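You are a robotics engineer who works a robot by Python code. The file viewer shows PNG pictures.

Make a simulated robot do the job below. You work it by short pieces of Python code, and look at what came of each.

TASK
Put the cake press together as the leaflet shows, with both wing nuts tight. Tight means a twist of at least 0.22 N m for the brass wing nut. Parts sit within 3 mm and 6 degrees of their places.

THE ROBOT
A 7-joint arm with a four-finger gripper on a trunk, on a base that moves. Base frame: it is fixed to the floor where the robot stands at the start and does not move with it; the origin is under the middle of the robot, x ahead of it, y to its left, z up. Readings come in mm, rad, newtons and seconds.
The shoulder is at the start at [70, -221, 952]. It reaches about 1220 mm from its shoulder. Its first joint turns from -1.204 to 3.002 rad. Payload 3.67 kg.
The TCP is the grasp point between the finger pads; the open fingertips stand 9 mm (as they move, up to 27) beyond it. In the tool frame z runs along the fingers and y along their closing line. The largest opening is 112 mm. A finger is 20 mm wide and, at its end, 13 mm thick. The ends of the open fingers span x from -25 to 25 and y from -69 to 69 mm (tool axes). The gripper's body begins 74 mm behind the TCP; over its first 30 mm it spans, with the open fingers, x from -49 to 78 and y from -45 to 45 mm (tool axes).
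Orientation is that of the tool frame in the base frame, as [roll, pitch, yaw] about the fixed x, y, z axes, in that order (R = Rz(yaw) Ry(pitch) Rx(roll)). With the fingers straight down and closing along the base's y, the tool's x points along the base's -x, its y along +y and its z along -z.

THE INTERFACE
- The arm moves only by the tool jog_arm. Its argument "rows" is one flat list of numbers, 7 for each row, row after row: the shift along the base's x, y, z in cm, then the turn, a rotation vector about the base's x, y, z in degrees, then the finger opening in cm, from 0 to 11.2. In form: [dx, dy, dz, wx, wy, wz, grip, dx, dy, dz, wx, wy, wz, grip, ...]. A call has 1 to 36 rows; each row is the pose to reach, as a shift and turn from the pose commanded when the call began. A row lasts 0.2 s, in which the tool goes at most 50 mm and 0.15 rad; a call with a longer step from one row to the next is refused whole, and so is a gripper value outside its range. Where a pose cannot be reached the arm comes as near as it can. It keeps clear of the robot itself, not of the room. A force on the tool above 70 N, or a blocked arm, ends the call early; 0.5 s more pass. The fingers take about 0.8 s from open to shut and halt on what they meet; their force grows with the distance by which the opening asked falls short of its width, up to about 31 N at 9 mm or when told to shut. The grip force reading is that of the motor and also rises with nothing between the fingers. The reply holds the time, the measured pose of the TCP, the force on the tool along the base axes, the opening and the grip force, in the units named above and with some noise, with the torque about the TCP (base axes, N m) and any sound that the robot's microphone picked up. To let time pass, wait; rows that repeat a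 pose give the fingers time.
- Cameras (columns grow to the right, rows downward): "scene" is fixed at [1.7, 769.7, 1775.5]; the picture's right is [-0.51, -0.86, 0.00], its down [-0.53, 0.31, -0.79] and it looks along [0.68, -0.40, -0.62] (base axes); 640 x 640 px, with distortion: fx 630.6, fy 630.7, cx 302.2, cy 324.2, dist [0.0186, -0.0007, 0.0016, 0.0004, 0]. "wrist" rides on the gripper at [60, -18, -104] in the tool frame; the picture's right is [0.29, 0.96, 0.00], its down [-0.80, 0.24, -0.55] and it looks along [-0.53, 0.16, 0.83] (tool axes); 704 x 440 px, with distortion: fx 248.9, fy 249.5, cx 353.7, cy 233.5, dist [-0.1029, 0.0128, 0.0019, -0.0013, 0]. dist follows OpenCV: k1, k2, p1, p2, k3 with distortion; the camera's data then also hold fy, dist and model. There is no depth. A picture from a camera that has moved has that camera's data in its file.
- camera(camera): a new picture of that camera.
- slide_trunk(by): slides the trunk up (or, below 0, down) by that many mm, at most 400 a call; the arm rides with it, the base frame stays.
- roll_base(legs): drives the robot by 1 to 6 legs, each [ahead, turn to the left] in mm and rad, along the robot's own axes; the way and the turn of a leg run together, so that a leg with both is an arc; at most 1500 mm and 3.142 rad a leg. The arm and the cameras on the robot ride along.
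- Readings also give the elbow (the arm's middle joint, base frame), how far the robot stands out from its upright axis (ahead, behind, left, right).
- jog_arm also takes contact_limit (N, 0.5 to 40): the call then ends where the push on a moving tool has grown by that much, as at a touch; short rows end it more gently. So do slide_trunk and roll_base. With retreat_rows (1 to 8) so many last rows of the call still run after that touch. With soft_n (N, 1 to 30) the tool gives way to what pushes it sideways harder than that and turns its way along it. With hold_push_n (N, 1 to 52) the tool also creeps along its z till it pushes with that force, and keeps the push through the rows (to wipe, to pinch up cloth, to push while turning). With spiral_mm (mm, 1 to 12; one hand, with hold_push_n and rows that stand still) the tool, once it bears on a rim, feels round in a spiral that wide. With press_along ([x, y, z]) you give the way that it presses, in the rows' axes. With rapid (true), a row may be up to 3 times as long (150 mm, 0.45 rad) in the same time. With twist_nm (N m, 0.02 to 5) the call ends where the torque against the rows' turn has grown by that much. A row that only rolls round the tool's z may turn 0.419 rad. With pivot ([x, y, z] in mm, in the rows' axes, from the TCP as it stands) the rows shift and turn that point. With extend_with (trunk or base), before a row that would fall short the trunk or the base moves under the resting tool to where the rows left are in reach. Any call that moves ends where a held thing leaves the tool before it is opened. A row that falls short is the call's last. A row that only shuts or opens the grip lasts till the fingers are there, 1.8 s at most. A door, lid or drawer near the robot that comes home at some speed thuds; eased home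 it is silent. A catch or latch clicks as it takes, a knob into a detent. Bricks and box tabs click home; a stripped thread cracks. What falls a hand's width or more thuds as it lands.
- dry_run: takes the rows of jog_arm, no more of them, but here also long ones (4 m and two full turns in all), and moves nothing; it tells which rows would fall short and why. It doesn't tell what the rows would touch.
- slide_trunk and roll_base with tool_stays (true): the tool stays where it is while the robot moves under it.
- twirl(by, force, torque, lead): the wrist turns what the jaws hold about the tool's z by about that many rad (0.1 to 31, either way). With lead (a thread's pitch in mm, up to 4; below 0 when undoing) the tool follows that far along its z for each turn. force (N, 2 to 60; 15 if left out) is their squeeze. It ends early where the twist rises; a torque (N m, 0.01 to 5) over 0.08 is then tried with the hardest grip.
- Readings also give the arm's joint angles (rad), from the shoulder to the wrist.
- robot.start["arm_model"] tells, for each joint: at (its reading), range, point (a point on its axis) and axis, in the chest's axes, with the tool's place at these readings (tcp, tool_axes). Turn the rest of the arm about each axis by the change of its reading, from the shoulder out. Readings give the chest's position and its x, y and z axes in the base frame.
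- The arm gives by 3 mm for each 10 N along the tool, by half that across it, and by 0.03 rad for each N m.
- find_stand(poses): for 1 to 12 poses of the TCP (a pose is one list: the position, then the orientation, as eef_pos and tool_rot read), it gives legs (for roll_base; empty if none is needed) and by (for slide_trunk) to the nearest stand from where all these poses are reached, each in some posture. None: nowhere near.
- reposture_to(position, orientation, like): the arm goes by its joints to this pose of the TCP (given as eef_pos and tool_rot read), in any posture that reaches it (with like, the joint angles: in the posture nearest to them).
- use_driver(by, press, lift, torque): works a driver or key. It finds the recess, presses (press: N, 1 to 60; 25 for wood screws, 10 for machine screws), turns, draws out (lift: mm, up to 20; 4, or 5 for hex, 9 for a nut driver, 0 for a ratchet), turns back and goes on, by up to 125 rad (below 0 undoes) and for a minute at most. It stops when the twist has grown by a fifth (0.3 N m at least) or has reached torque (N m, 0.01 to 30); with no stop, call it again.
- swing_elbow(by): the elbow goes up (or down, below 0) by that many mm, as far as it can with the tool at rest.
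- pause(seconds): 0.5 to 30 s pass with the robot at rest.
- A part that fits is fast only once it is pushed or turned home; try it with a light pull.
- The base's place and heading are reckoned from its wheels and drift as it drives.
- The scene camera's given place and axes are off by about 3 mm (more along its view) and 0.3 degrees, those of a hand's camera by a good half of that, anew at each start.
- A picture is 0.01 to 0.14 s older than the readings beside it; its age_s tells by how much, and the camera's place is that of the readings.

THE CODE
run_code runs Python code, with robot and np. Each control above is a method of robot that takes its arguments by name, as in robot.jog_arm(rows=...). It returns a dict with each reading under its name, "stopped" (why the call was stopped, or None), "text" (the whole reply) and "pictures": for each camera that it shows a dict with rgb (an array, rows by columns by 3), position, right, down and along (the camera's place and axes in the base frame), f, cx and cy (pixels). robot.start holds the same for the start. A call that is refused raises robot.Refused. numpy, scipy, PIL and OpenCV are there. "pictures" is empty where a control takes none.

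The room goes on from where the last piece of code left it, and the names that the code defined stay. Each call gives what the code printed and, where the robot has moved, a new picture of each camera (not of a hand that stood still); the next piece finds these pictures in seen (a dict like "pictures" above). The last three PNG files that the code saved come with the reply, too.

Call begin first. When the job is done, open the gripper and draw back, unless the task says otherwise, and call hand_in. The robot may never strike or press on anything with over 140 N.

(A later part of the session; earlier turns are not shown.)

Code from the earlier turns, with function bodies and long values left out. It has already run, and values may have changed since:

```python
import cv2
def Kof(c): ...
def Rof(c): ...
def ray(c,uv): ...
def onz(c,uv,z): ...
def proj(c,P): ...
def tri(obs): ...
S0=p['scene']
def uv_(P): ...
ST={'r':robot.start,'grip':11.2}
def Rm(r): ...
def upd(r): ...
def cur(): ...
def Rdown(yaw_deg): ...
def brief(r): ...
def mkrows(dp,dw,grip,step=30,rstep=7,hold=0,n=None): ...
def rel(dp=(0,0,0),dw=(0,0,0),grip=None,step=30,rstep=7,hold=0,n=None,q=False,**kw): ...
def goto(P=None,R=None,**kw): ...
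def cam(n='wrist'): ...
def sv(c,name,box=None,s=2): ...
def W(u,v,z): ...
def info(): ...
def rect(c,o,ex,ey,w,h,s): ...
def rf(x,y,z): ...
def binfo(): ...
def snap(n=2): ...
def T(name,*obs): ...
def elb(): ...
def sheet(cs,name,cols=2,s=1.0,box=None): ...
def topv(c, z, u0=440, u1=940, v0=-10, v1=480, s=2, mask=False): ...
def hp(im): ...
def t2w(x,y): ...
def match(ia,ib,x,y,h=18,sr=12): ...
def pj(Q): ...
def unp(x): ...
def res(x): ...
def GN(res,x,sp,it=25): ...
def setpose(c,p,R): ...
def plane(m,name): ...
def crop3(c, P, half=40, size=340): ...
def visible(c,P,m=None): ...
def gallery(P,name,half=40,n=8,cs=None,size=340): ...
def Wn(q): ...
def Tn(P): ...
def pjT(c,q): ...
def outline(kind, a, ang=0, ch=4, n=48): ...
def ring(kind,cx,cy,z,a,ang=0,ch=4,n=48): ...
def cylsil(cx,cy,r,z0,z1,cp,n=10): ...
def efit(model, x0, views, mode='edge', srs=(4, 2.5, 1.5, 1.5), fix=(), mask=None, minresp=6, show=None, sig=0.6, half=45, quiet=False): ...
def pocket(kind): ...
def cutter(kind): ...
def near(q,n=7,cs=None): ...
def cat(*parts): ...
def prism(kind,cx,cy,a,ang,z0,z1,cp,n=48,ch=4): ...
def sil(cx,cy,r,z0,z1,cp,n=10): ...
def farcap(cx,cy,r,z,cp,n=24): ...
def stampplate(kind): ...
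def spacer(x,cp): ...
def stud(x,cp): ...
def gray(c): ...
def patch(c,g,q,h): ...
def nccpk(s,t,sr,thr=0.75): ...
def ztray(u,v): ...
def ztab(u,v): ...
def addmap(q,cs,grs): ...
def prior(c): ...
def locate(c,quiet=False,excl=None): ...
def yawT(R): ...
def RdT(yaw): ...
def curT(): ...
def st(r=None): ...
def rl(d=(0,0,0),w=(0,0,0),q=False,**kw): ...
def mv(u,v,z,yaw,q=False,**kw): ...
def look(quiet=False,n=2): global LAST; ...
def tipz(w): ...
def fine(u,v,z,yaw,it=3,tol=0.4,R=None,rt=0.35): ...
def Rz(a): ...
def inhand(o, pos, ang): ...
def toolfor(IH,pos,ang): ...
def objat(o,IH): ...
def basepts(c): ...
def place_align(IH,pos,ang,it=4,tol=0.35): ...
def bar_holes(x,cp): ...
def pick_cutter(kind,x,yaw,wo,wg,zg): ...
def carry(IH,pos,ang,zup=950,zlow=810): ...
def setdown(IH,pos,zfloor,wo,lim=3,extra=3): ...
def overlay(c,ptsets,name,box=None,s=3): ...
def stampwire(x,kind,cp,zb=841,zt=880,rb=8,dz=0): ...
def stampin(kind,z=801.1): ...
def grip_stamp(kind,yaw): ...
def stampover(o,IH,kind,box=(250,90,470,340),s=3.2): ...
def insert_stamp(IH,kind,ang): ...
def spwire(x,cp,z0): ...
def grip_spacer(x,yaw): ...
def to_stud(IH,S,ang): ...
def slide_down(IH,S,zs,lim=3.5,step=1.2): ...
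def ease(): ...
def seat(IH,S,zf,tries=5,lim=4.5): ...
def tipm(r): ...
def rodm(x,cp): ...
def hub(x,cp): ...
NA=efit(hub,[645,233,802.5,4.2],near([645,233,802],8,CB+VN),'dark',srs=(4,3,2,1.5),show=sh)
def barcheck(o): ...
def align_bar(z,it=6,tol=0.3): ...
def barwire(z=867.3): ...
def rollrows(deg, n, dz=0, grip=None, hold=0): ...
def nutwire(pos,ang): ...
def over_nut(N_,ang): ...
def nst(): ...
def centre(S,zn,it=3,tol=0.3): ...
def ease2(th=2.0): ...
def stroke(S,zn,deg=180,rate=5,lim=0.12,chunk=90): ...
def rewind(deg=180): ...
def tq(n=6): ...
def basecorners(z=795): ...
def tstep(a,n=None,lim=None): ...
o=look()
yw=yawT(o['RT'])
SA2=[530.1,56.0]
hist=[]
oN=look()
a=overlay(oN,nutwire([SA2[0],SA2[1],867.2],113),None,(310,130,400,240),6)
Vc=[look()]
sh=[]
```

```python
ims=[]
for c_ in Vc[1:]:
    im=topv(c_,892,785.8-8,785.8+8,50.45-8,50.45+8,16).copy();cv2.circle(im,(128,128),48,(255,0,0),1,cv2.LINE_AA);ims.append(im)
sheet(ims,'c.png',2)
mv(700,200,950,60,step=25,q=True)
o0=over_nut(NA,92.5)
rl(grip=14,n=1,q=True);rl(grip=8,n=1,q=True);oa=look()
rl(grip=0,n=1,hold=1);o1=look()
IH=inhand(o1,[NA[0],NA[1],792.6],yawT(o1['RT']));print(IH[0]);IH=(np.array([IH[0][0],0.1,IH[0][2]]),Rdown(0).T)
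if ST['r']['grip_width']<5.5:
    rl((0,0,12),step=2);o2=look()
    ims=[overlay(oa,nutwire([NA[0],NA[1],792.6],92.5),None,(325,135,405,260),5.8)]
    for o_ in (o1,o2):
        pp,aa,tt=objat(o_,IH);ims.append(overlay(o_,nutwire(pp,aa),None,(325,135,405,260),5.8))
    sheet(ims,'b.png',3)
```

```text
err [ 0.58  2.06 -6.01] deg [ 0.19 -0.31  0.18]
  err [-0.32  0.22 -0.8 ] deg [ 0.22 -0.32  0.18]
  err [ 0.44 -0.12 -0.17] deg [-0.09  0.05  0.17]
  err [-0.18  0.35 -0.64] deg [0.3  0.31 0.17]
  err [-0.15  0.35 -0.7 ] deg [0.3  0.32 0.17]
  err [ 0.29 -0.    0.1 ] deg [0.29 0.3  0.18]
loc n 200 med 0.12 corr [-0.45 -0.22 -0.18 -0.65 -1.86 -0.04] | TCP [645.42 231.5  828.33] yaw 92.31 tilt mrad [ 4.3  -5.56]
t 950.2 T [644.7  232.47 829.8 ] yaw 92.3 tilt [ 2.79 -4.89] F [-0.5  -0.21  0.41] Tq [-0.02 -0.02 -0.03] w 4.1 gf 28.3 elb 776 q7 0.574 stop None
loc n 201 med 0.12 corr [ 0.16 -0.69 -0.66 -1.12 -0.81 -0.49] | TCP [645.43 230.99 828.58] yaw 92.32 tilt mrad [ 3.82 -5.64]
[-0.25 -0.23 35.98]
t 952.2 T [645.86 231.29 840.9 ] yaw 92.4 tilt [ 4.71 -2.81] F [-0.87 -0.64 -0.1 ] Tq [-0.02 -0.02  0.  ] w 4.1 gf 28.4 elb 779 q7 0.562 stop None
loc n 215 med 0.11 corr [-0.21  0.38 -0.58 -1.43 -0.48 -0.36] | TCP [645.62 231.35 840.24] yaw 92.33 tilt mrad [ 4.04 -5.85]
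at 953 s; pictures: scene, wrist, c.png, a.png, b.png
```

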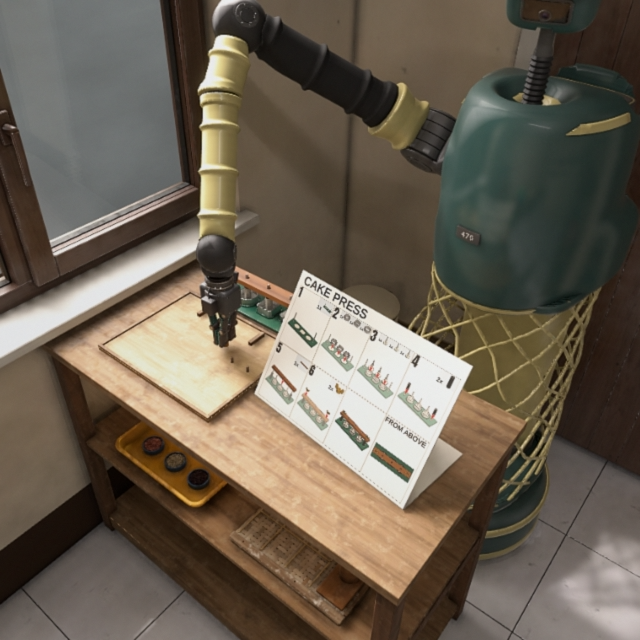

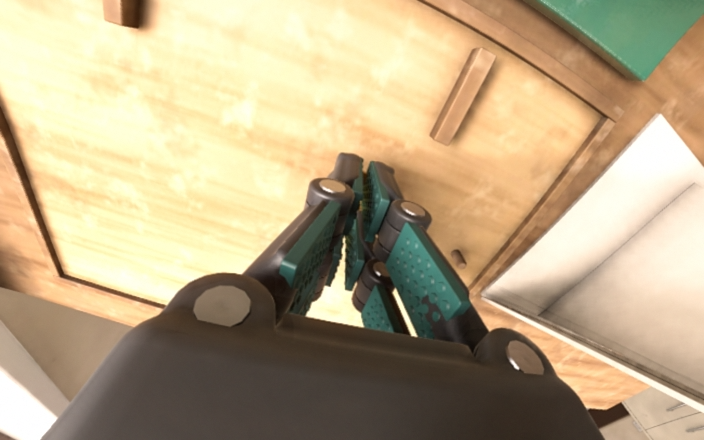

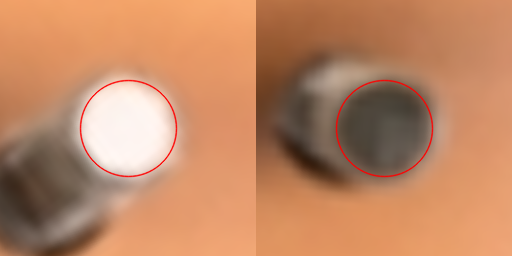

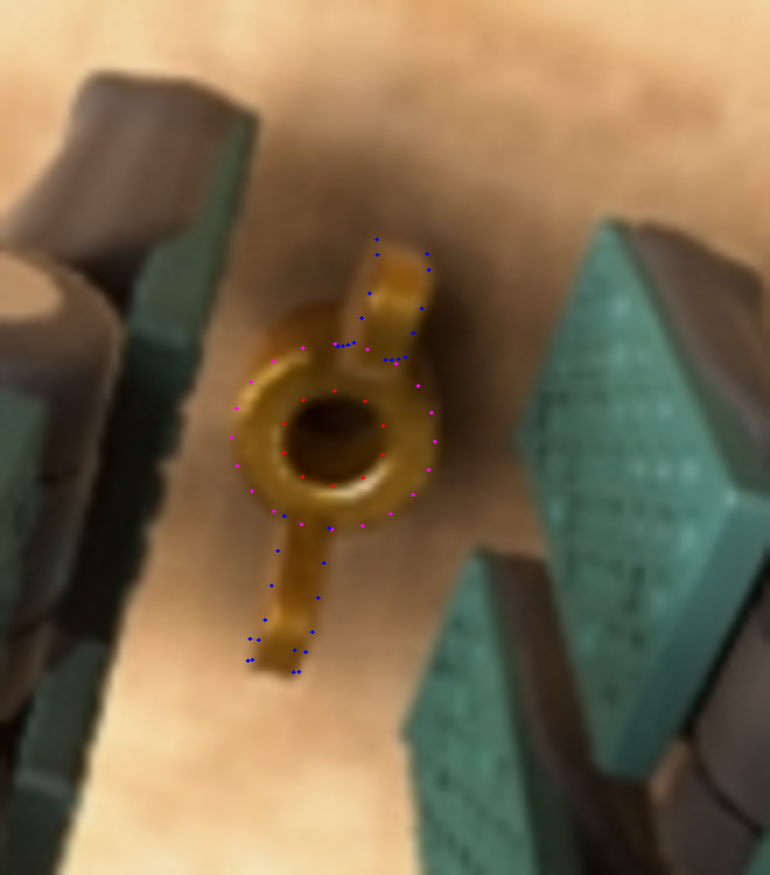

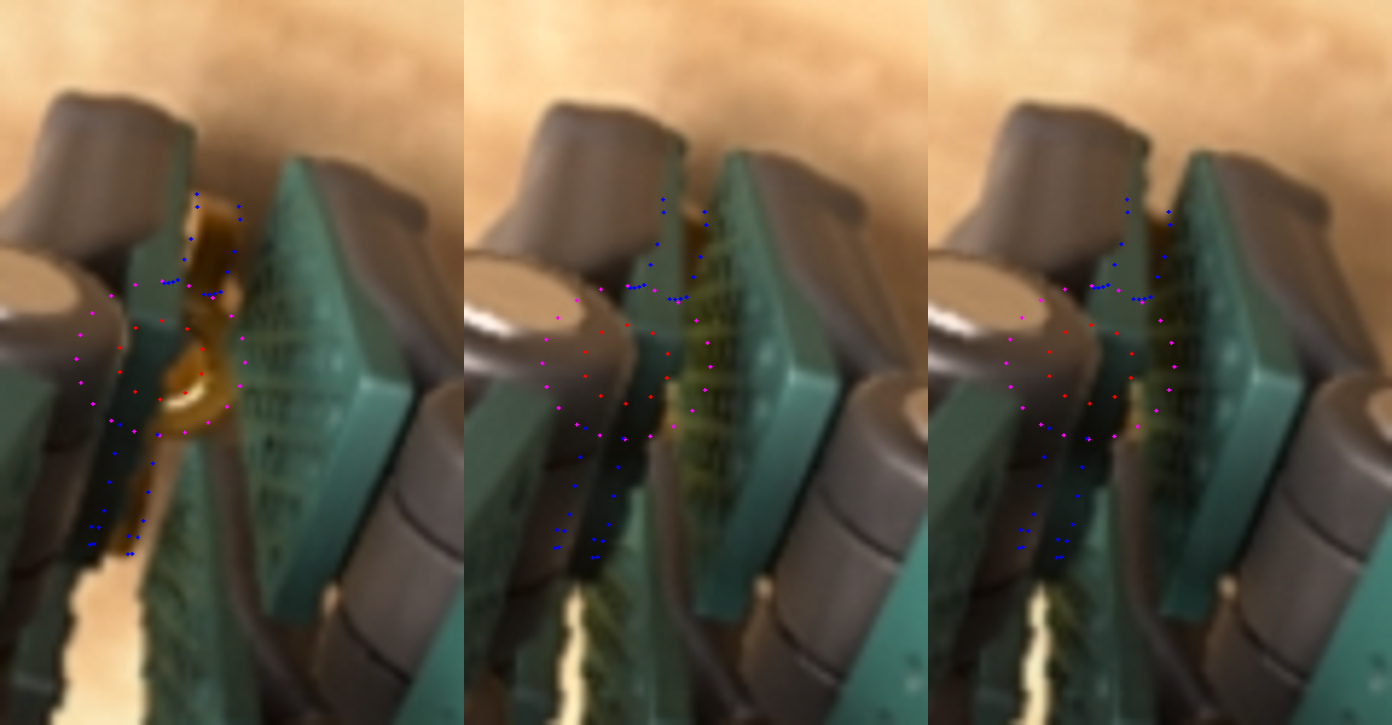

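```python
IH=(np.array([-0.15,0.1,35.95]),Rdown(0).T)
SB2=[785.8,50.45]
rl((0,0,120),step=15,q=True)
mv(740,100,960,50,step=20,q=True)
mv(SB2[0],SB2[1],958,40,step=15)
print(robot.dry_run(rows=rollrows(-135,10))['text'])
r=upd(robot.jog_arm(rows=rollrows(-135,10)));st();print(r['joint angles'])
r=upd(robot.jog_arm(rows=rollrows(150,10)));st()
if elb()<870:
    r=upd(robot.jog_arm(rows=rollrows(30,3)));st();info()
```

```text
t 958.6 T [786.37  51.37 956.  ] yaw 40.3 tilt [ 0.8  -4.03] F [-0.03 -0.95 -0.7 ] Tq [-0.02  0.02 -0.01] w 4.1 gf 28.5 elb 804 q7 1.033 stop None
every row is in reach
t 961.0 T [785.85  49.11 957.  ] yaw -95.0 tilt [-4.11 -5.66] F [ 0.4  -0.36  0.2 ] Tq [-0.02 -0.02 -0.02] w 4.1 gf 28.3 elb 647 q7 2.524 stop None
[2.688, 0.286, -0.501, 2.234, -0.037, -0.384, 2.524]
t 963.6 T [786.4   50.61 958.  ] yaw 55.2 tilt [-0.08 -1.16] F [-0.32  0.86 -0.5 ] Tq [0.02 0.02 0.01] w 4.1 gf 28.4 elb 808 q7 0.792 stop None
t 964.6 T [784.65  51.05 959.  ] yaw 85.1 tilt [1.93 3.85] F [-0.19  0.07 -0.5 ] Tq [ 0.01 -0.04  0.01] w 4.1 gf 28.3 elb 814 q7 0.286 stop None
q [2.909, 0.723, -0.328, 2.238, -1.049, -0.665, 0.286] elbow [1418.2, -79.8, 1544.8] uv [ 813.7 -262.4] base [888.7, -371.8, 1.759] out [562.0, 280.0, 300.0, 665.0] trunk [-630.0, 210.0]
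at 965 s; pictures: scene, wrist
```

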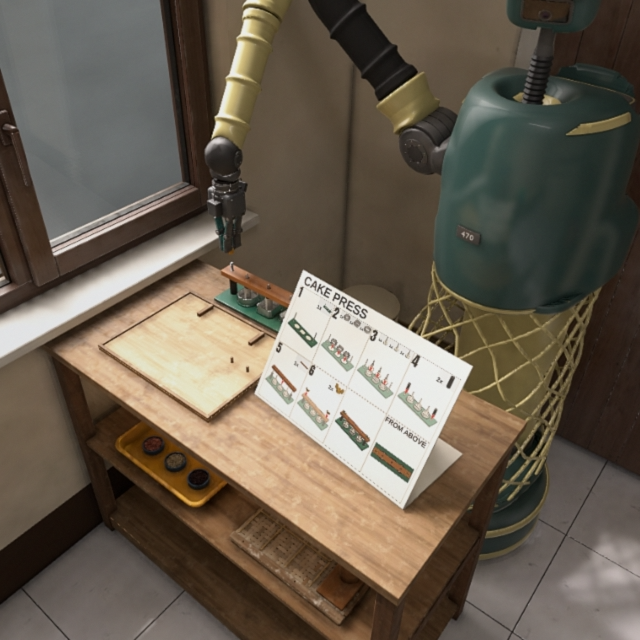

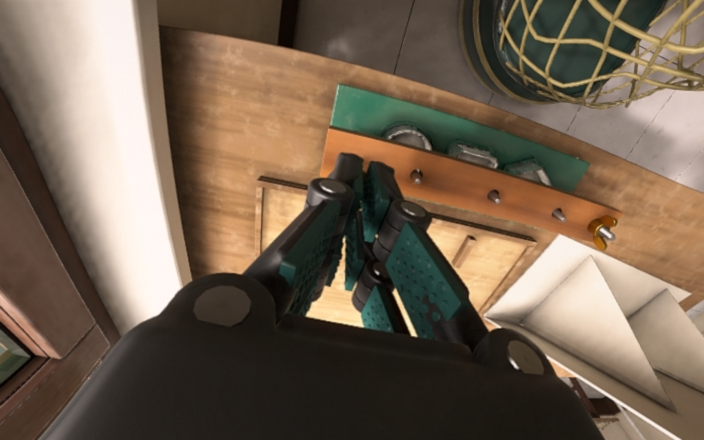

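```python
mv(SB2[0],SB2[1],942,85,step=4,q=True)
o=place_align(IH,SB2+[896],85,it=5,tol=0.25)
ok=slide_down(IH,SB2,[886,878],lim=3.5,step=0.7);print(ok,elb())
if ok:
    pp,aa,tt=objat(LAST,IH)
    r=rl((0.6*(SB2[0]-pp[0]),0.6*(SB2[1]-pp[1]),868-pp[2]),step=0.5,contact_limit=3)
    nst()
```

```text
obj err [-0.66  1.04 -8.91] deg [-0.17  0.04  0.06]
  obj err [-0.09  0.33 -1.54] deg [0.22 0.29 0.07]
  obj err [-0.74  0.28  0.03] deg [0.22 0.29 0.07]
  obj err [-0.73 -0.57  0.51] deg [0.21 0.28 0.07]
  obj err [-0.05 -0.02 -0.24] deg [0.2  0.28 0.06]
 obj [785.96  50.48 885.71] 84.94 [-4.9   3.71] F [ 0.19  0.03 -0.31]
 obj [786.06  50.86 877.52] 84.93 [-5.02  3.95] F [-0.13  0.46 -0.18]
True 821
t 981.2 T [785.47  50.96 907.7 ] yaw 84.9 tilt [ 3.14 -5.3 ] F [-1.84 -1.24 -2.1 ] Tq [-0.05  0.04 -0.03] w 4.1 gf 28.3 elb 821 q7 0.351 stop stopped in row 11: the force on the tool changed by as much as was asked; the commanded pose now lies on the row's line, as far along as the tool got
    stopped in row 11: the force on the tool changed by as much as was asked; the commanded pose now lies on the row's line, as far along as the tool got
  nut [785.95  50.05 872.39] yaw 84.9 tilt [-5.13  4.65] F [-0.76 -0.08 -0.01] Tq [-0.07  0.06 -0.02] w 4.1 elb 822
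at 982 s; pictures: scene, wrist
```

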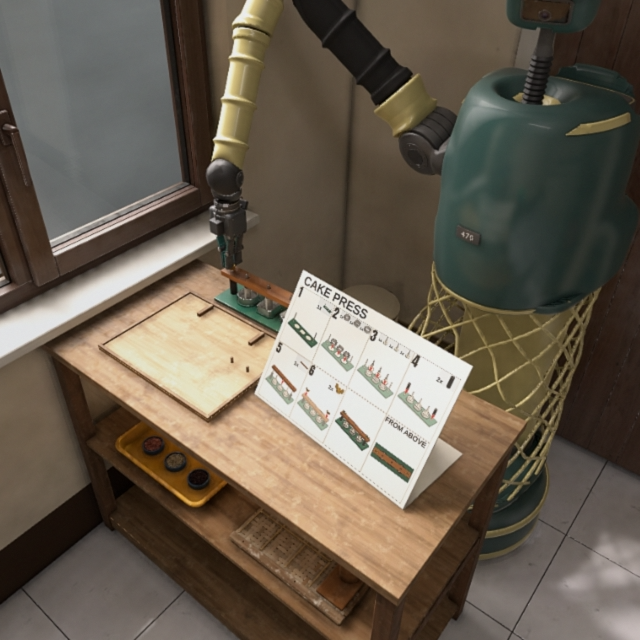

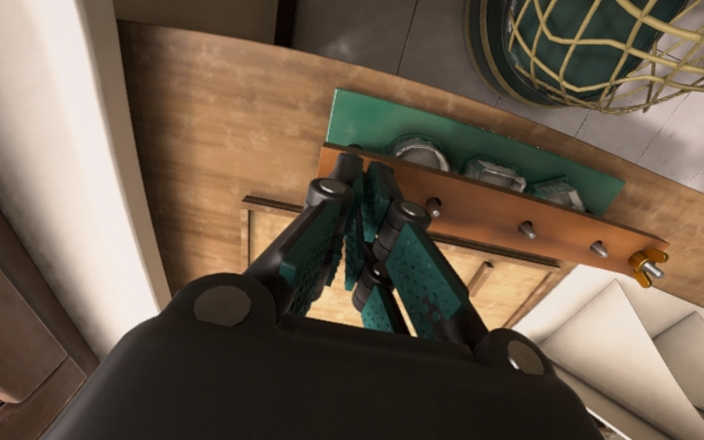

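```python
rl((-0.1,0,-0.6),n=2,q=True);nst()
okk=True
for i in range(3):
    r=upd(robot.jog_arm(rows=rollrows(-60,10,dz=-0.21),twist_nm=0.15))
    if r['stopped']: st();okk=False
    pp=nst()
    if not okk: break
    ease2()
if okk:
    IH=(np.array([0.0,0.05,35.8]),Rdown(0).T)
    zn=871.8;SB2=[785.85,50.25]
    rewind();o=look();overlay(o,nutwire([SB2[0],SB2[1],zn],yawT(o['RT'])),'a.png',(310,150,400,250),7)
    for k in range(3):
        z=stroke(SB2,zn)
        if z is None: break
        zn-=0.625;print('stroke',k,'z',z,'expected',zn)
        rewind()
```

```text
nut [785.91  50.1  872.45] yaw 84.9 tilt [-6.69  5.66] F [ 2.68 -0.22  1.56] Tq [-0.07 -0.04 -0.01] w 4.1 elb 820
  nut [786.07  50.17 872.05] yaw 24.9 tilt [2.06 5.35] F [ 4.8  -0.9   2.51] Tq [ 0.01 -0.01  0.03] w 4.1 elb 752
  nut [785.99  49.96 872.24] yaw -34.9 tilt [5.97 3.5 ] F [ 1.02 -2.55 -1.66] Tq [-0.02  0.02  0.07] w 4.1 elb 699
  nut [785.81  49.88 872.08] yaw -95.1 tilt [ 7.31 -5.15] F [-1.41  0.01  1.14] Tq [-0.03  0.01  0.  ] w 4.1 elb 654
loc n 175 med 0.12 corr [-0.66 -0.15  0.4   0.36 -0.2   0.46] | TCP [786.16  49.51 907.36] yaw 85.08 tilt mrad [-0.35 -4.74]
  centred [-0.05  0.07 -0.31] yaw 85.0
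  nut [785.94  50.94 872.15] yaw 85.0 tilt [2.12 4.13] F [-1.73  0.07  0.07] Tq [0.01 0.05 0.03] w 4.0 elb 826
  nut [786.87  49.82 871.82] yaw -5.0 tilt [3.17 4.69] F [ 5.49 -3.05  2.46] Tq [-0.02  0.04  0.04] w 4.0 elb 726
  nut [785.65  48.95 871.69] yaw -95.3 tilt [ 8.6  -4.84] F [-1.36 -4.59  1.62] Tq [ 0.08 -0.02  0.02] w 4.0 elb 655
stroke 0 z 871.6918356253805 expected 871.175
  centred [ 0.07 -0.26 -0.13] yaw 85.0
  nut [785.96  50.9  871.58] yaw 84.9 tilt [-1.71 -1.  ] F [1.11 0.32 0.13] Tq [-0.02 -0.   -0.06] w 4.3 elb 820
  nut [786.85  49.94 871.15] yaw -5.3 tilt [0.54 0.13] F [3.94 0.12 1.81] Tq [0.01 0.02 0.04] w 4.3 elb 724
  nut [785.74  49.13 871.14] yaw -95.2 tilt [ 6.35 -1.92] F [-0.31 -4.02  1.6 ] Tq [-0.04  0.04  0.03] w 4.3 elb 656
stroke 1 z 871.1378132726186 expected 870.55
  centred [ 0.55  0.64 -0.19] yaw 84.9
  nut [785.86  49.81 870.55] yaw 84.9 tilt [-0.32  2.45] F [0.94 0.11 0.21] Tq [ 0.   -0.05  0.05] w 3.8 elb 822
  nut [785.8   50.03 870.17] yaw -5.2 tilt [2.03 0.59] F [1.69 1.6  0.26] Tq [-0.   -0.04  0.03] w 3.8 elb 725
  nut [785.74  50.21 870.07] yaw -95.1 tilt [ 3.18 -1.96] F [ 2.63 -1.5   0.42] Tq [-0.05 -0.04  0.04] w 3.8 elb 656
stroke 2 z 870.0747885645122 expected 869.925
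at 1048 s; pictures: scene, wrist, a.png
```

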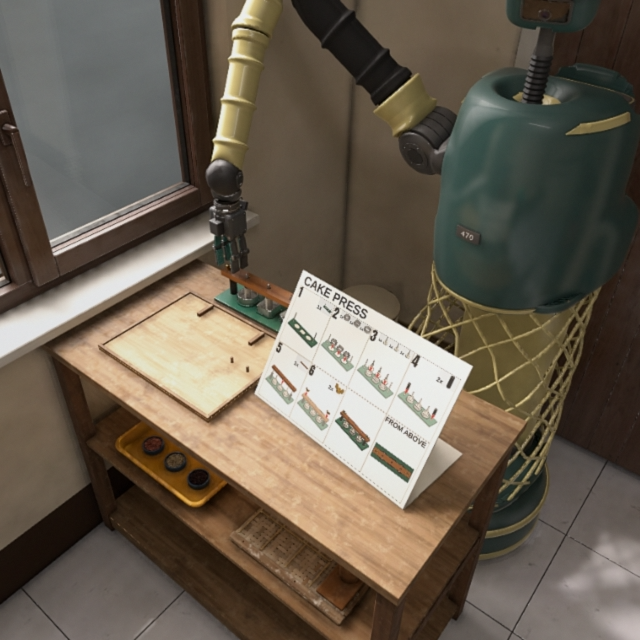

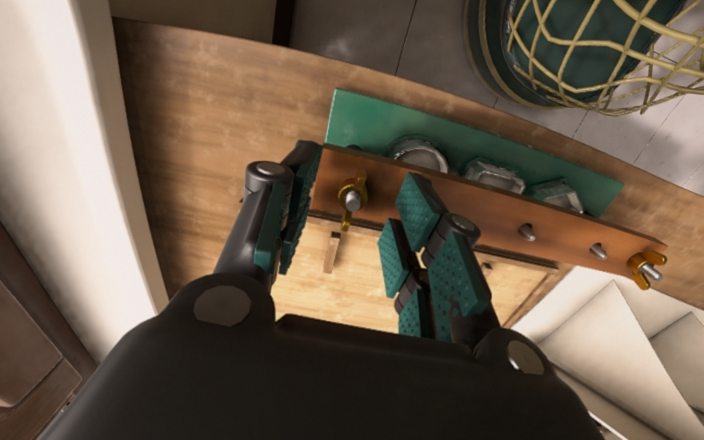

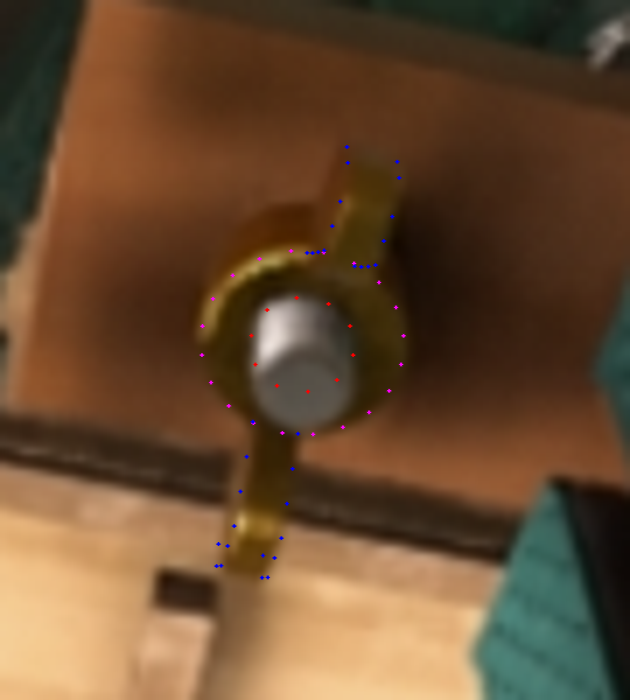

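```python
SB2=[785.85,50.0]
for k in range(6):
    z=stroke(SB2,zn,rate=4 if zn>868.3 else 2,chunk=90 if zn>868.3 else 60,lim=0.13)
    if z is None: break
    zn-=0.625;print('stroke',k,'z',z,'expected',zn)
    if zn<867.0: break
    rewind()
```

```text
centred [-0.11  0.35  0.31] yaw 85.0
  nut [785.89  49.29 869.91] yaw 85.0 tilt [4.27 3.07] F [-1.74  0.95 -0.28] Tq [0.03 0.01 0.02] w 4.2 elb 826
  nut [785.32  50.03 869.69] yaw -5.2 tilt [5.36 1.51] F [-1.82 -3.08  1.52] Tq [-0.01  0.    0.03] w 4.2 elb 727
  nut [785.89  50.72 869.47] yaw -95.3 tilt [ 2.43 -7.97] F [1.58 2.6  1.94] Tq [ 0.01 -0.01  0.04] w 4.2 elb 659
stroke 0 z 869.4674719340649 expected 869.3
  centred [0.06 0.07 0.28] yaw 85.0
  nut [785.91  49.72 869.61] yaw 84.9 tilt [3.73 3.08] F [0.68 0.63 0.72] Tq [-0.02 -0.02 -0.05] w 3.9 elb 827
  nut [785.81  49.99 869.34] yaw -4.9 tilt [ 6.43 -1.06] F [2.25 1.53 1.76] Tq [ 0.03 -0.02 -0.03] w 3.9 elb 727
  nut [785.82  50.27 869.09] yaw -95.1 tilt [ 3.26 -6.95] F [0.83 1.52 0.88] Tq [ 0.04 -0.01 -0.03] w 3.9 elb 665
stroke 1 z 869.0858384253771 expected 868.675
  centred [ 0.05  0.2  -0.44] yaw 84.7
  nut [785.88  49.83 868.33] yaw 84.7 tilt [1.51 8.53] F [ 1.52 -0.1  -0.19] Tq [-0.05 -0.04 -0.04] w 4.0 elb 830
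  nut [785.92  49.97 868.  ] yaw -5.0 tilt [7.74 3.11] F [-2.66 -0.66 -0.5 ] Tq [-0.03  0.19  0.05] w 4.0 elb 731
  nut [785.92  50.13 867.87] yaw -95.3 tilt [ 0.81 -7.55] F [ 0.7  -3.31  0.06] Tq [ 0.03 -0.    0.04] w 4.0 elb 665
stroke 2 z 867.8659194301979 expected 868.05
  centred [ 0.01  0.01 -0.15] yaw 85.0
  nut [786.06  50.15 868.15] yaw 84.9 tilt [-2.69  2.62] F [1.04 2.32 2.15] Tq [ 0.03 -0.02 -0.05] w 4.0 elb 830
  nut [786.2   50.17 867.8 ] yaw 25.1 tilt [3.29 5.86] F [ 0.03 -3.1   0.14] Tq [-0.05 -0.04  0.01] w 4.0 elb 767
  nut [786.1   49.86 867.99] yaw -35.1 tilt [7.97 2.24] F [-1.22 -0.83  0.23] Tq [-0.01 -0.06  0.01] w 4.0 elb 708
  nut [785.86  49.87 867.78] yaw -94.9 tilt [ 3.97 -2.18] F [-1.99 -0.79  0.67] Tq [-0.06  0.02  0.05] w 4.0 elb 662
stroke 3 z 867.7773319525763 expected 867.425
  centred [-0.21  0.06  0.  ] yaw 84.9
  nut [785.92  49.58 867.76] yaw 85.0 tilt [2.02 6.29] F [-0.91  0.6   0.07] Tq [-0.01  0.06  0.02] w 4.0 elb 835
t 1142.9 T [787.26  50.62 904.2 ] yaw 36.0 tilt [-5.79 -2.24] F [-2.56 -0.01  1.  ] Tq [-0.03  0.01 -0.07] w 4.0 gf 28.5 elb 778 q7 1.025 stop stopped in row 26: the torque grew by the amount asked; the commanded pose is now the measured one
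    stopped in row 26: the torque grew by the amount asked; the commanded pose is now the measured one
  nut [785.72  49.96 867.46] yaw 36.1 tilt [6.7  3.34] F [-2.13  0.43  1.24] Tq [ 0.03 -0.   -0.05] w 4.0 elb 781
at 1143 s; pictures: scene, wrist
```

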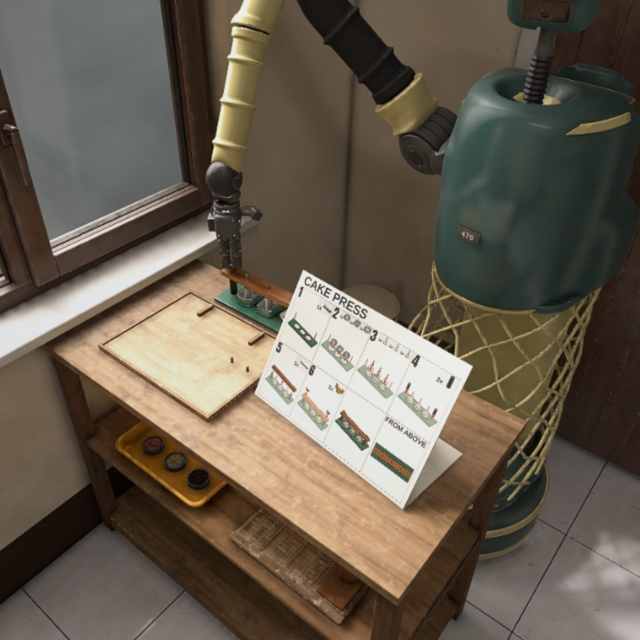

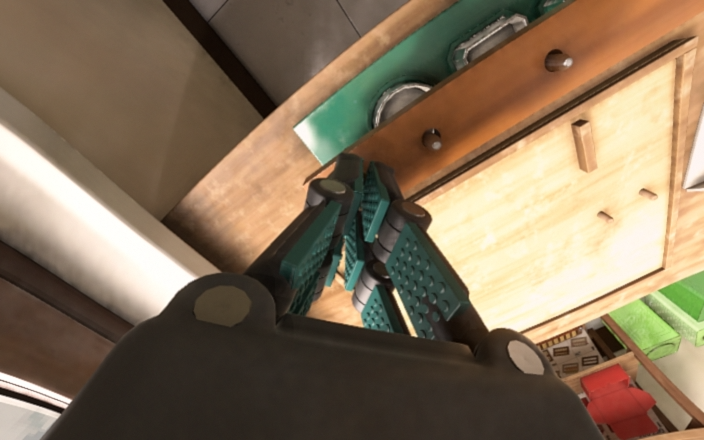

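```python
hist=[]
for i in range(18):
    hist.append(tstep(7,n=10,lim=0.5))
    if ST['r']['stopped'] or (len(hist)>2 and np.mean(hist[-3:])>=0.305) or yawT(curT()[1])<-88: break
print(tq(2))
```

```text
yaw 29.8 T [ 0.04 -0.01  0.22] F [-0.34 -0.62  1.6 ] w 4.4 gf 28.5 []
yaw 22.7 T [-0.02  0.07  0.12] F [-2.   -0.22  1.3 ] w 4.4 gf 28.8 []
yaw 16.0 T [0.01 0.02 0.23] F [-1.55  0.15  1.5 ] w 4.4 gf 28.3 []
yaw 9.1 T [-0.02  0.06  0.25] F [0.89 2.12 0.9 ] w 4.4 gf 28.8 []
yaw 2.2 T [-0.05 -0.03  0.28] F [-2.01 -0.54  0.1 ] w 4.4 gf 29.4 []
yaw -5.0 T [ 0.04 -0.01  0.22] F [0.84 0.54 2.6 ] w 4.4 gf 28.3 []
yaw -12.1 T [0.03 0.12 0.35] F [-0.36  0.45  0.3 ] w 4.4 gf 28.5 []
yaw -19.1 T [ 0.   -0.04  0.37] F [-0.71 -0.48  0.8 ] w 4.4 gf 28.7 []
(array([-0.01, -0.05,  0.18]), array([-1.87, -0.2 ,  1.13]), array([0.22, 0.15]))
at 1162 s; pictures: scene, wrist
```

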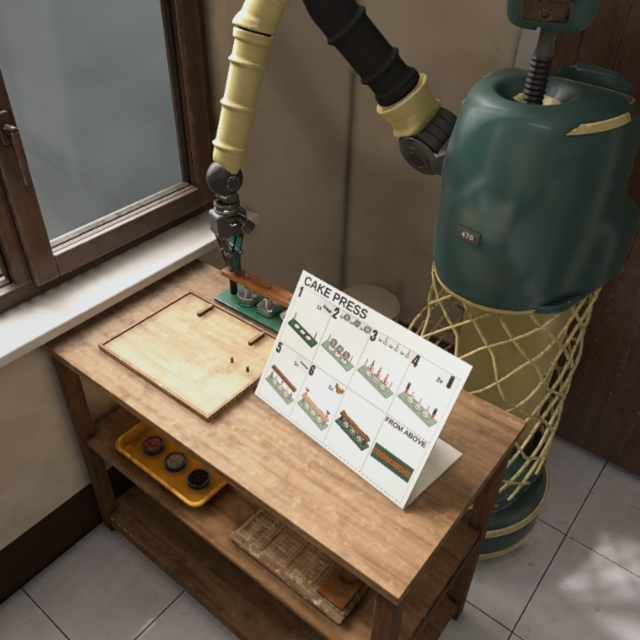

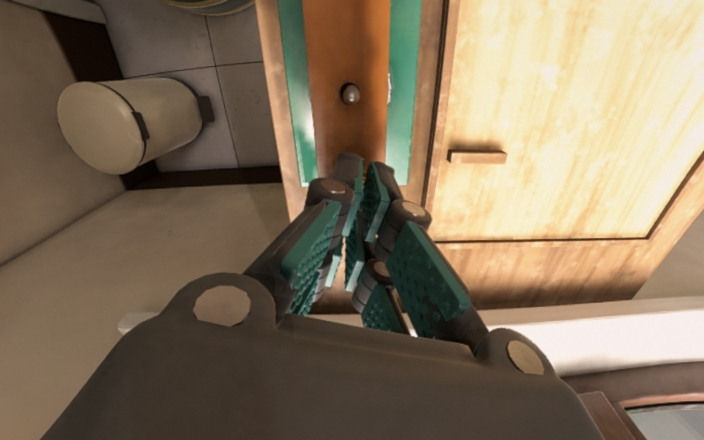

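```python
rl(grip=30,n=1,hold=1,q=True);rl((0,0,25),step=3,q=True);oF=look()
a=overlay(oF,nutwire([785.8,50.0,867.2],-18.7),None,(310,130,400,240),6)
rl((0,0,25),step=8,q=True)
mv(620,56,953,70,step=20,q=True)
mv(530.1,56,945,113,step=12,q=True)
mv(530.1,56,925,113,step=4,q=True)
o=look()
b=overlay(o,nutwire([530.1,56.0,867.2],113),None,(310,130,400,240),6)
sheet([a,b],'a.png',2)
```

```text
loc n 213 med 0.11 corr [ 0.23 -0.77 -1.01  0.26 -1.51  0.26] | TCP [786.23  50.18 928.22] yaw -19.57 tilt mrad [-9.22  2.99]
loc n 191 med 0.12 corr [-0.65  0.47 -0.57 -1.03  0.09  0.96] | TCP [530.01  55.37 925.97] yaw 112.77 tilt mrad [-4.31 -0.4 ]
at 1174 s; pictures: scene, wrist, a.png
```

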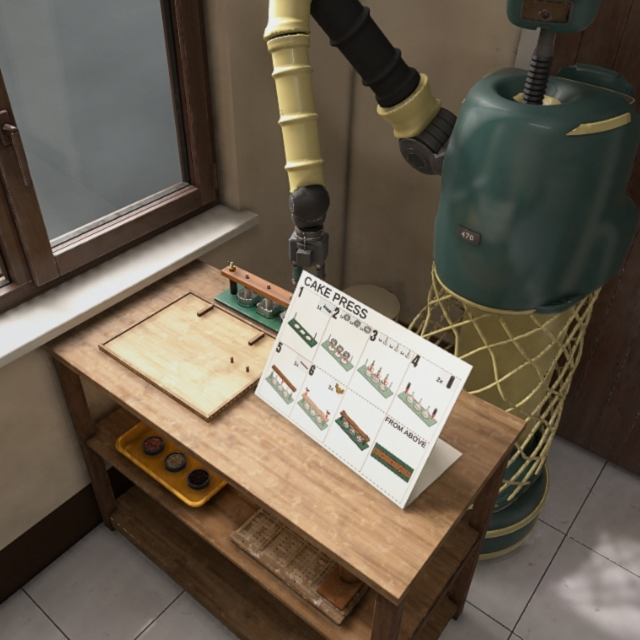

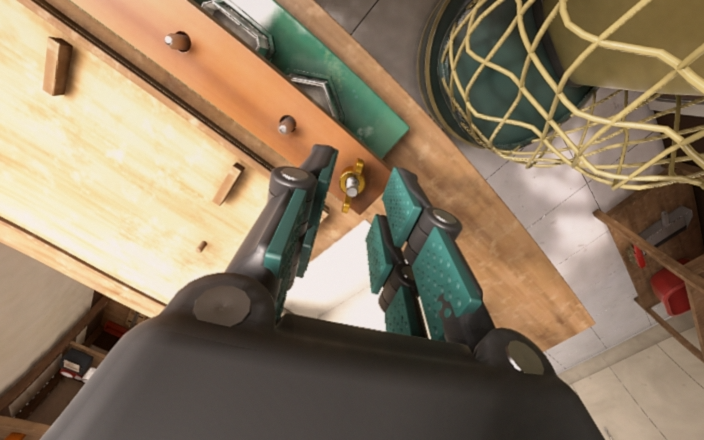

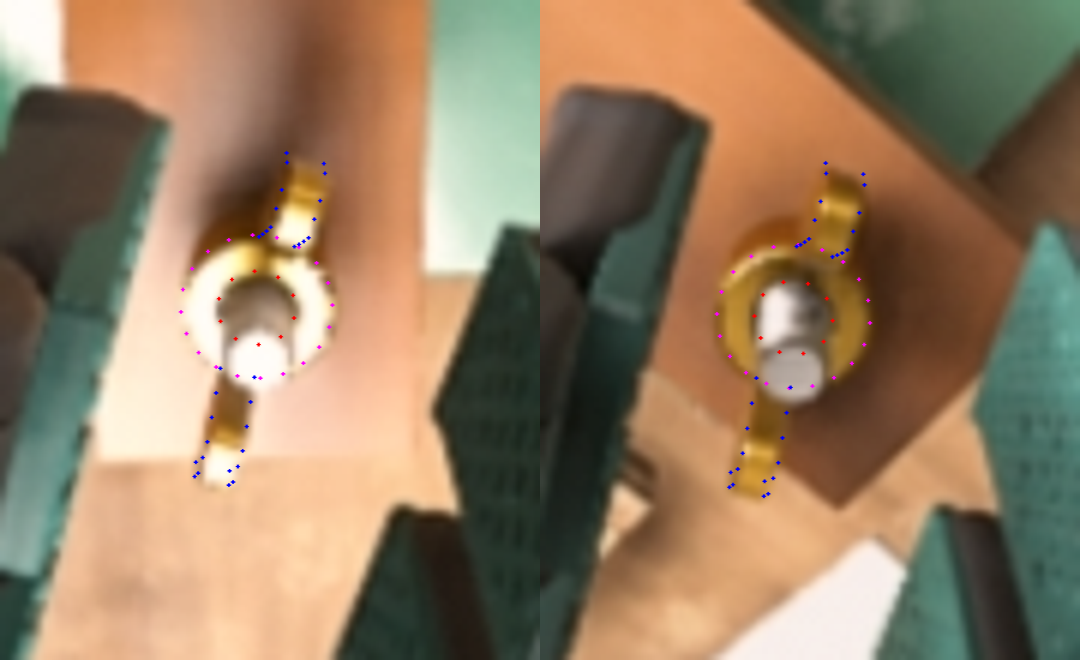

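```python
r=rl((0.1,0.5,903.5-o['T'][2]),step=2,contact_limit=3,q=True)
if not r['stopped']:
    centre([530.1,56.05],867.1)
    rl(grip=12,n=1,q=True);rl(grip=0,n=1,hold=1,q=True);nst();ease2()
    for i in range(2): tstep(3,n=8,lim=0.5)
    print(tq(2))
    rl(grip=30,n=1,hold=1,q=True);rl((0,0,25),step=3,q=True);rl((0,0,25),step=8)
```

```text
centred [ 0.34 -0.07 -0.28] yaw 112.8
  nut [529.81  56.94 867.12] yaw 112.7 tilt [5.47 0.81] F [-0.51 -0.42  0.27] Tq [-0.    0.02 -0.07] w 4.0 elb 664
yaw 110.5 T [ 0.05 -0.02  0.27] F [3.6  1.65 0.2 ] w 4.4 gf 28.4 []
yaw 107.3 T [ 0.02 -0.02  0.4 ] F [-0.7  -0.17  2.  ] w 4.4 gf 28.7 []
(array([-0.08, -0.01,  0.16]), array([-1.35,  0.27,  1.24]), array([0.2 , 0.12]))
t 1191.6 T [531.75  57.7  953.9 ] yaw 107.0 tilt [-4.02  0.86] F [-0.4   0.36 -1.1 ] Tq [-0.02  0.04 -0.02] w 30.1 gf 0.0 elb 703 q7 0.599 stop None
at 1192 s; pictures: scene, wrist
```

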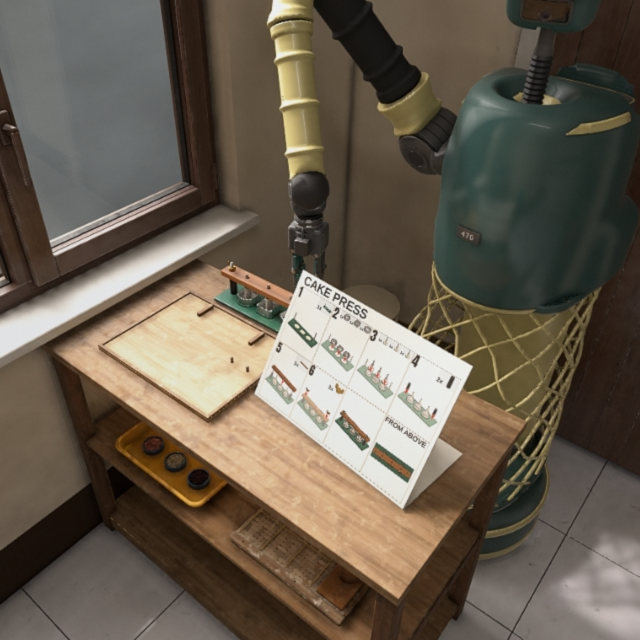

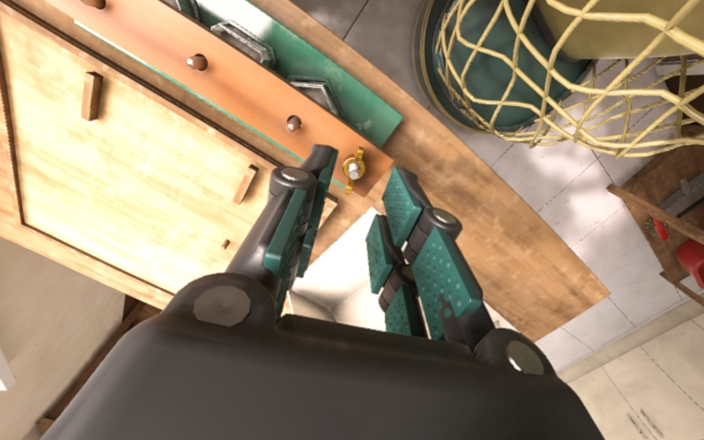

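```python
mv(660,80,955,60,step=20,q=True,grip=112)
mv(680,170,950,-20,step=20,q=True)
mv(680,165,900,-75,step=12,q=True);F1=look()
sh=[]
for k,x0 in dict(hex=[583.9,55.0,24.61,-1.2,817.4],sq=[658.5,53.0,23.11,-1.3,817.5],rd=[732.1,51.4,26.67,0,817.5]).items():
    sh.append((ring(k,x0[0],x0[1],x0[4],x0[2],x0[3])[0],(255,0,255)))
sv(F1,'a.png',(130,90,600,340),3)
overlay(F1,sh+barwire()+[(basecorners(),(255,0,0))],'b.png',(130,90,600,340),3)
mv(690,200,1000,0,step=15,q=True)
mv(720,220,1130,40,step=20);info()
```

```text
loc n 223 med 0.10 corr [-0.52 -0.33 -0.59 -0.4   0.25 -1.29] | TCP [680.42 164.   899.83] yaw -74.96 tilt mrad [-4.47 -1.31]
t 1203.4 T [ 720.2   219.26 1130.7 ] yaw 39.6 tilt [-4.1  -1.32] F [-0.3   0.64  0.6 ] Tq [-0.02 -0.02  0.  ] w 111.9 gf 0.0 elb 738 q7 0.969 stop None
q [2.826, 0.538, 0.04, 1.929, -0.641, -0.979, 0.969] elbow [1323.7, -42.0, 1596.8] uv [ 738.19 -194.16] base [888.7, -371.8, 1.759] out [718.0, 280.0, 300.0, 574.0] trunk [-631.0, 209.0]
at 1203 s; pictures: scene, wrist, a.png, b.png
```

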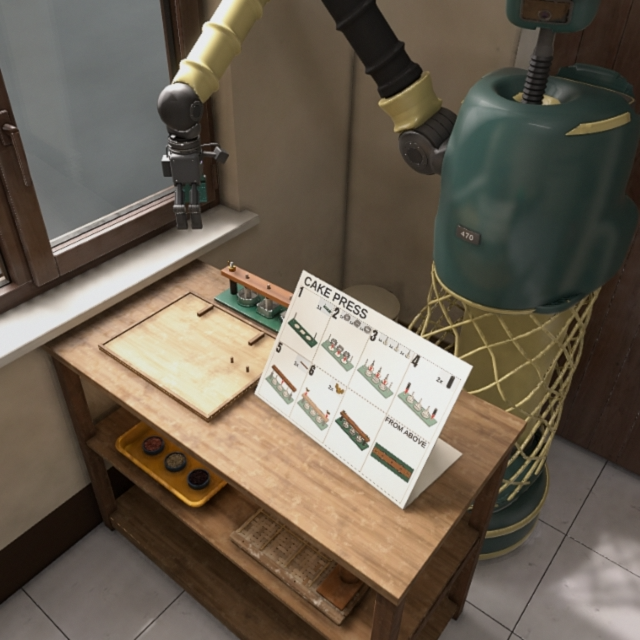

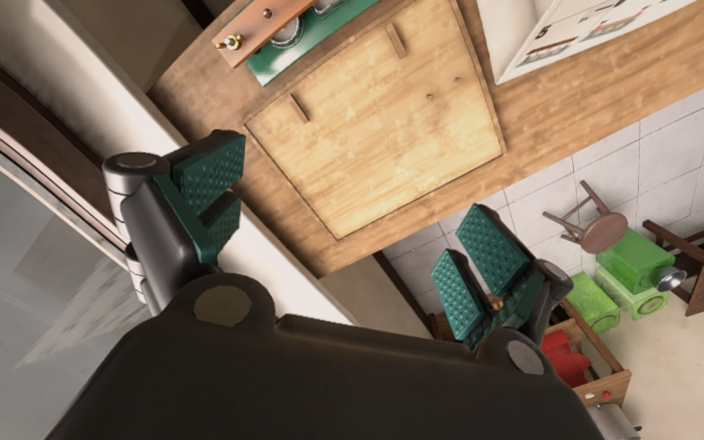

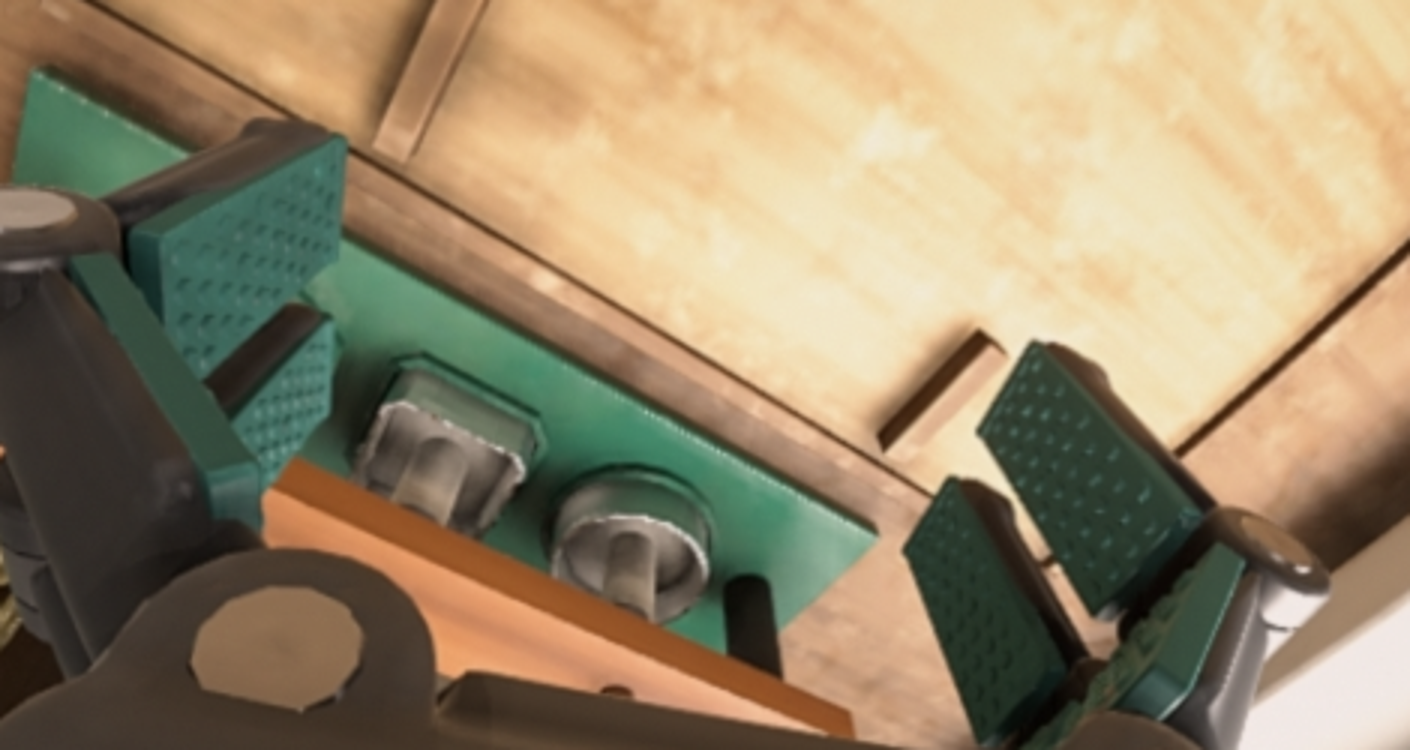

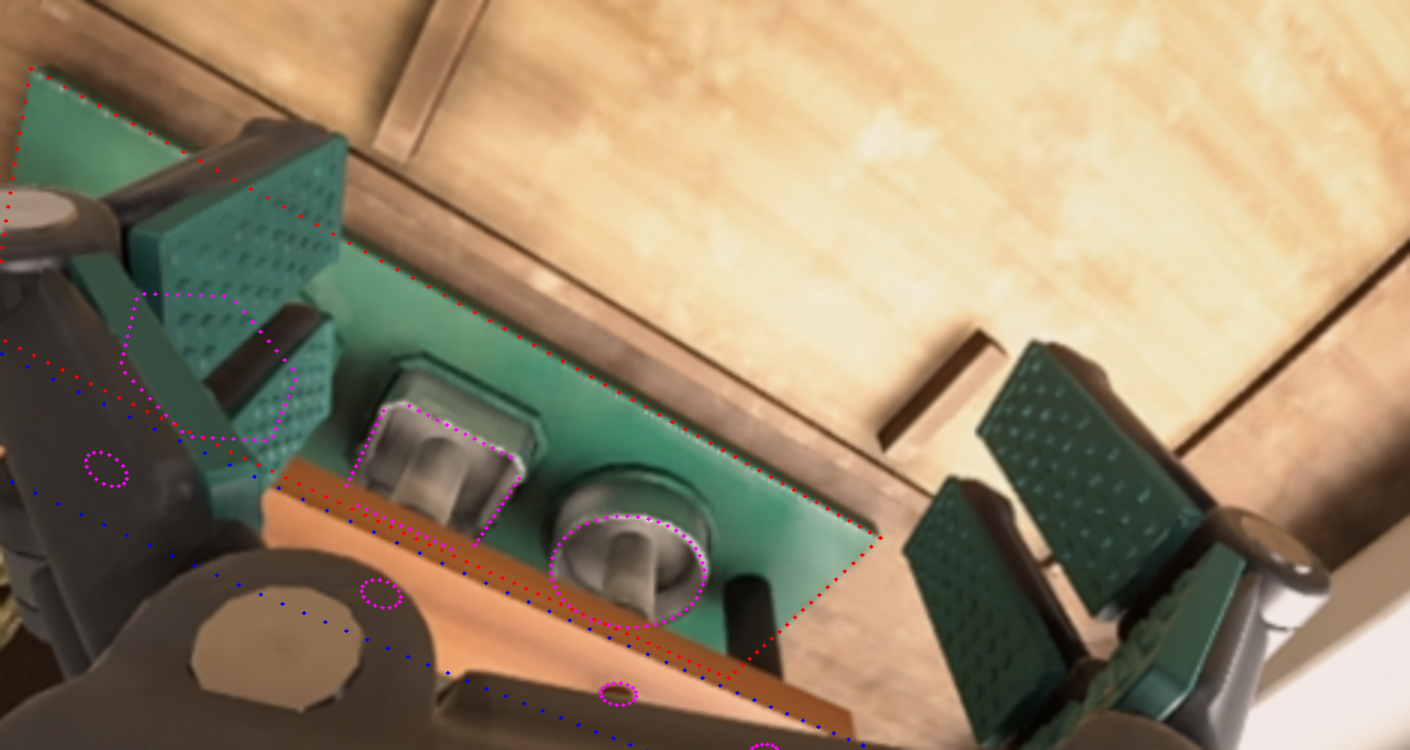

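```python
mv(660,10,1000,75,step=20,q=True);F2=look()
overlay(F2,sh[:1]+barwire(),'a.png',(190,90,540,270),4)
mv(720,200,1130,40,step=20)
S1=cam('scene')
sheet([S0,S1],'b.png',2,1.6,(40,230,480,640))
```

```text
loc n 158 med 0.11 corr [ 0.46  0.61 -0.85 -0.34  0.28 -0.32] | TCP [ 660.27   10.05 1000.52] yaw 75.06 tilt mrad [1.94 7.63]
t 1209.8 T [ 719.24  200.52 1126.7 ] yaw 40.4 tilt [-5.29 -9.22] F [0.59 0.74 0.1 ] Tq [ 0.   -0.02 -0.01] w 111.9 gf 0.0 elb 678 q7 0.796 stop None
at 1210 s; pictures: scene, wrist, a.png, b.png
```

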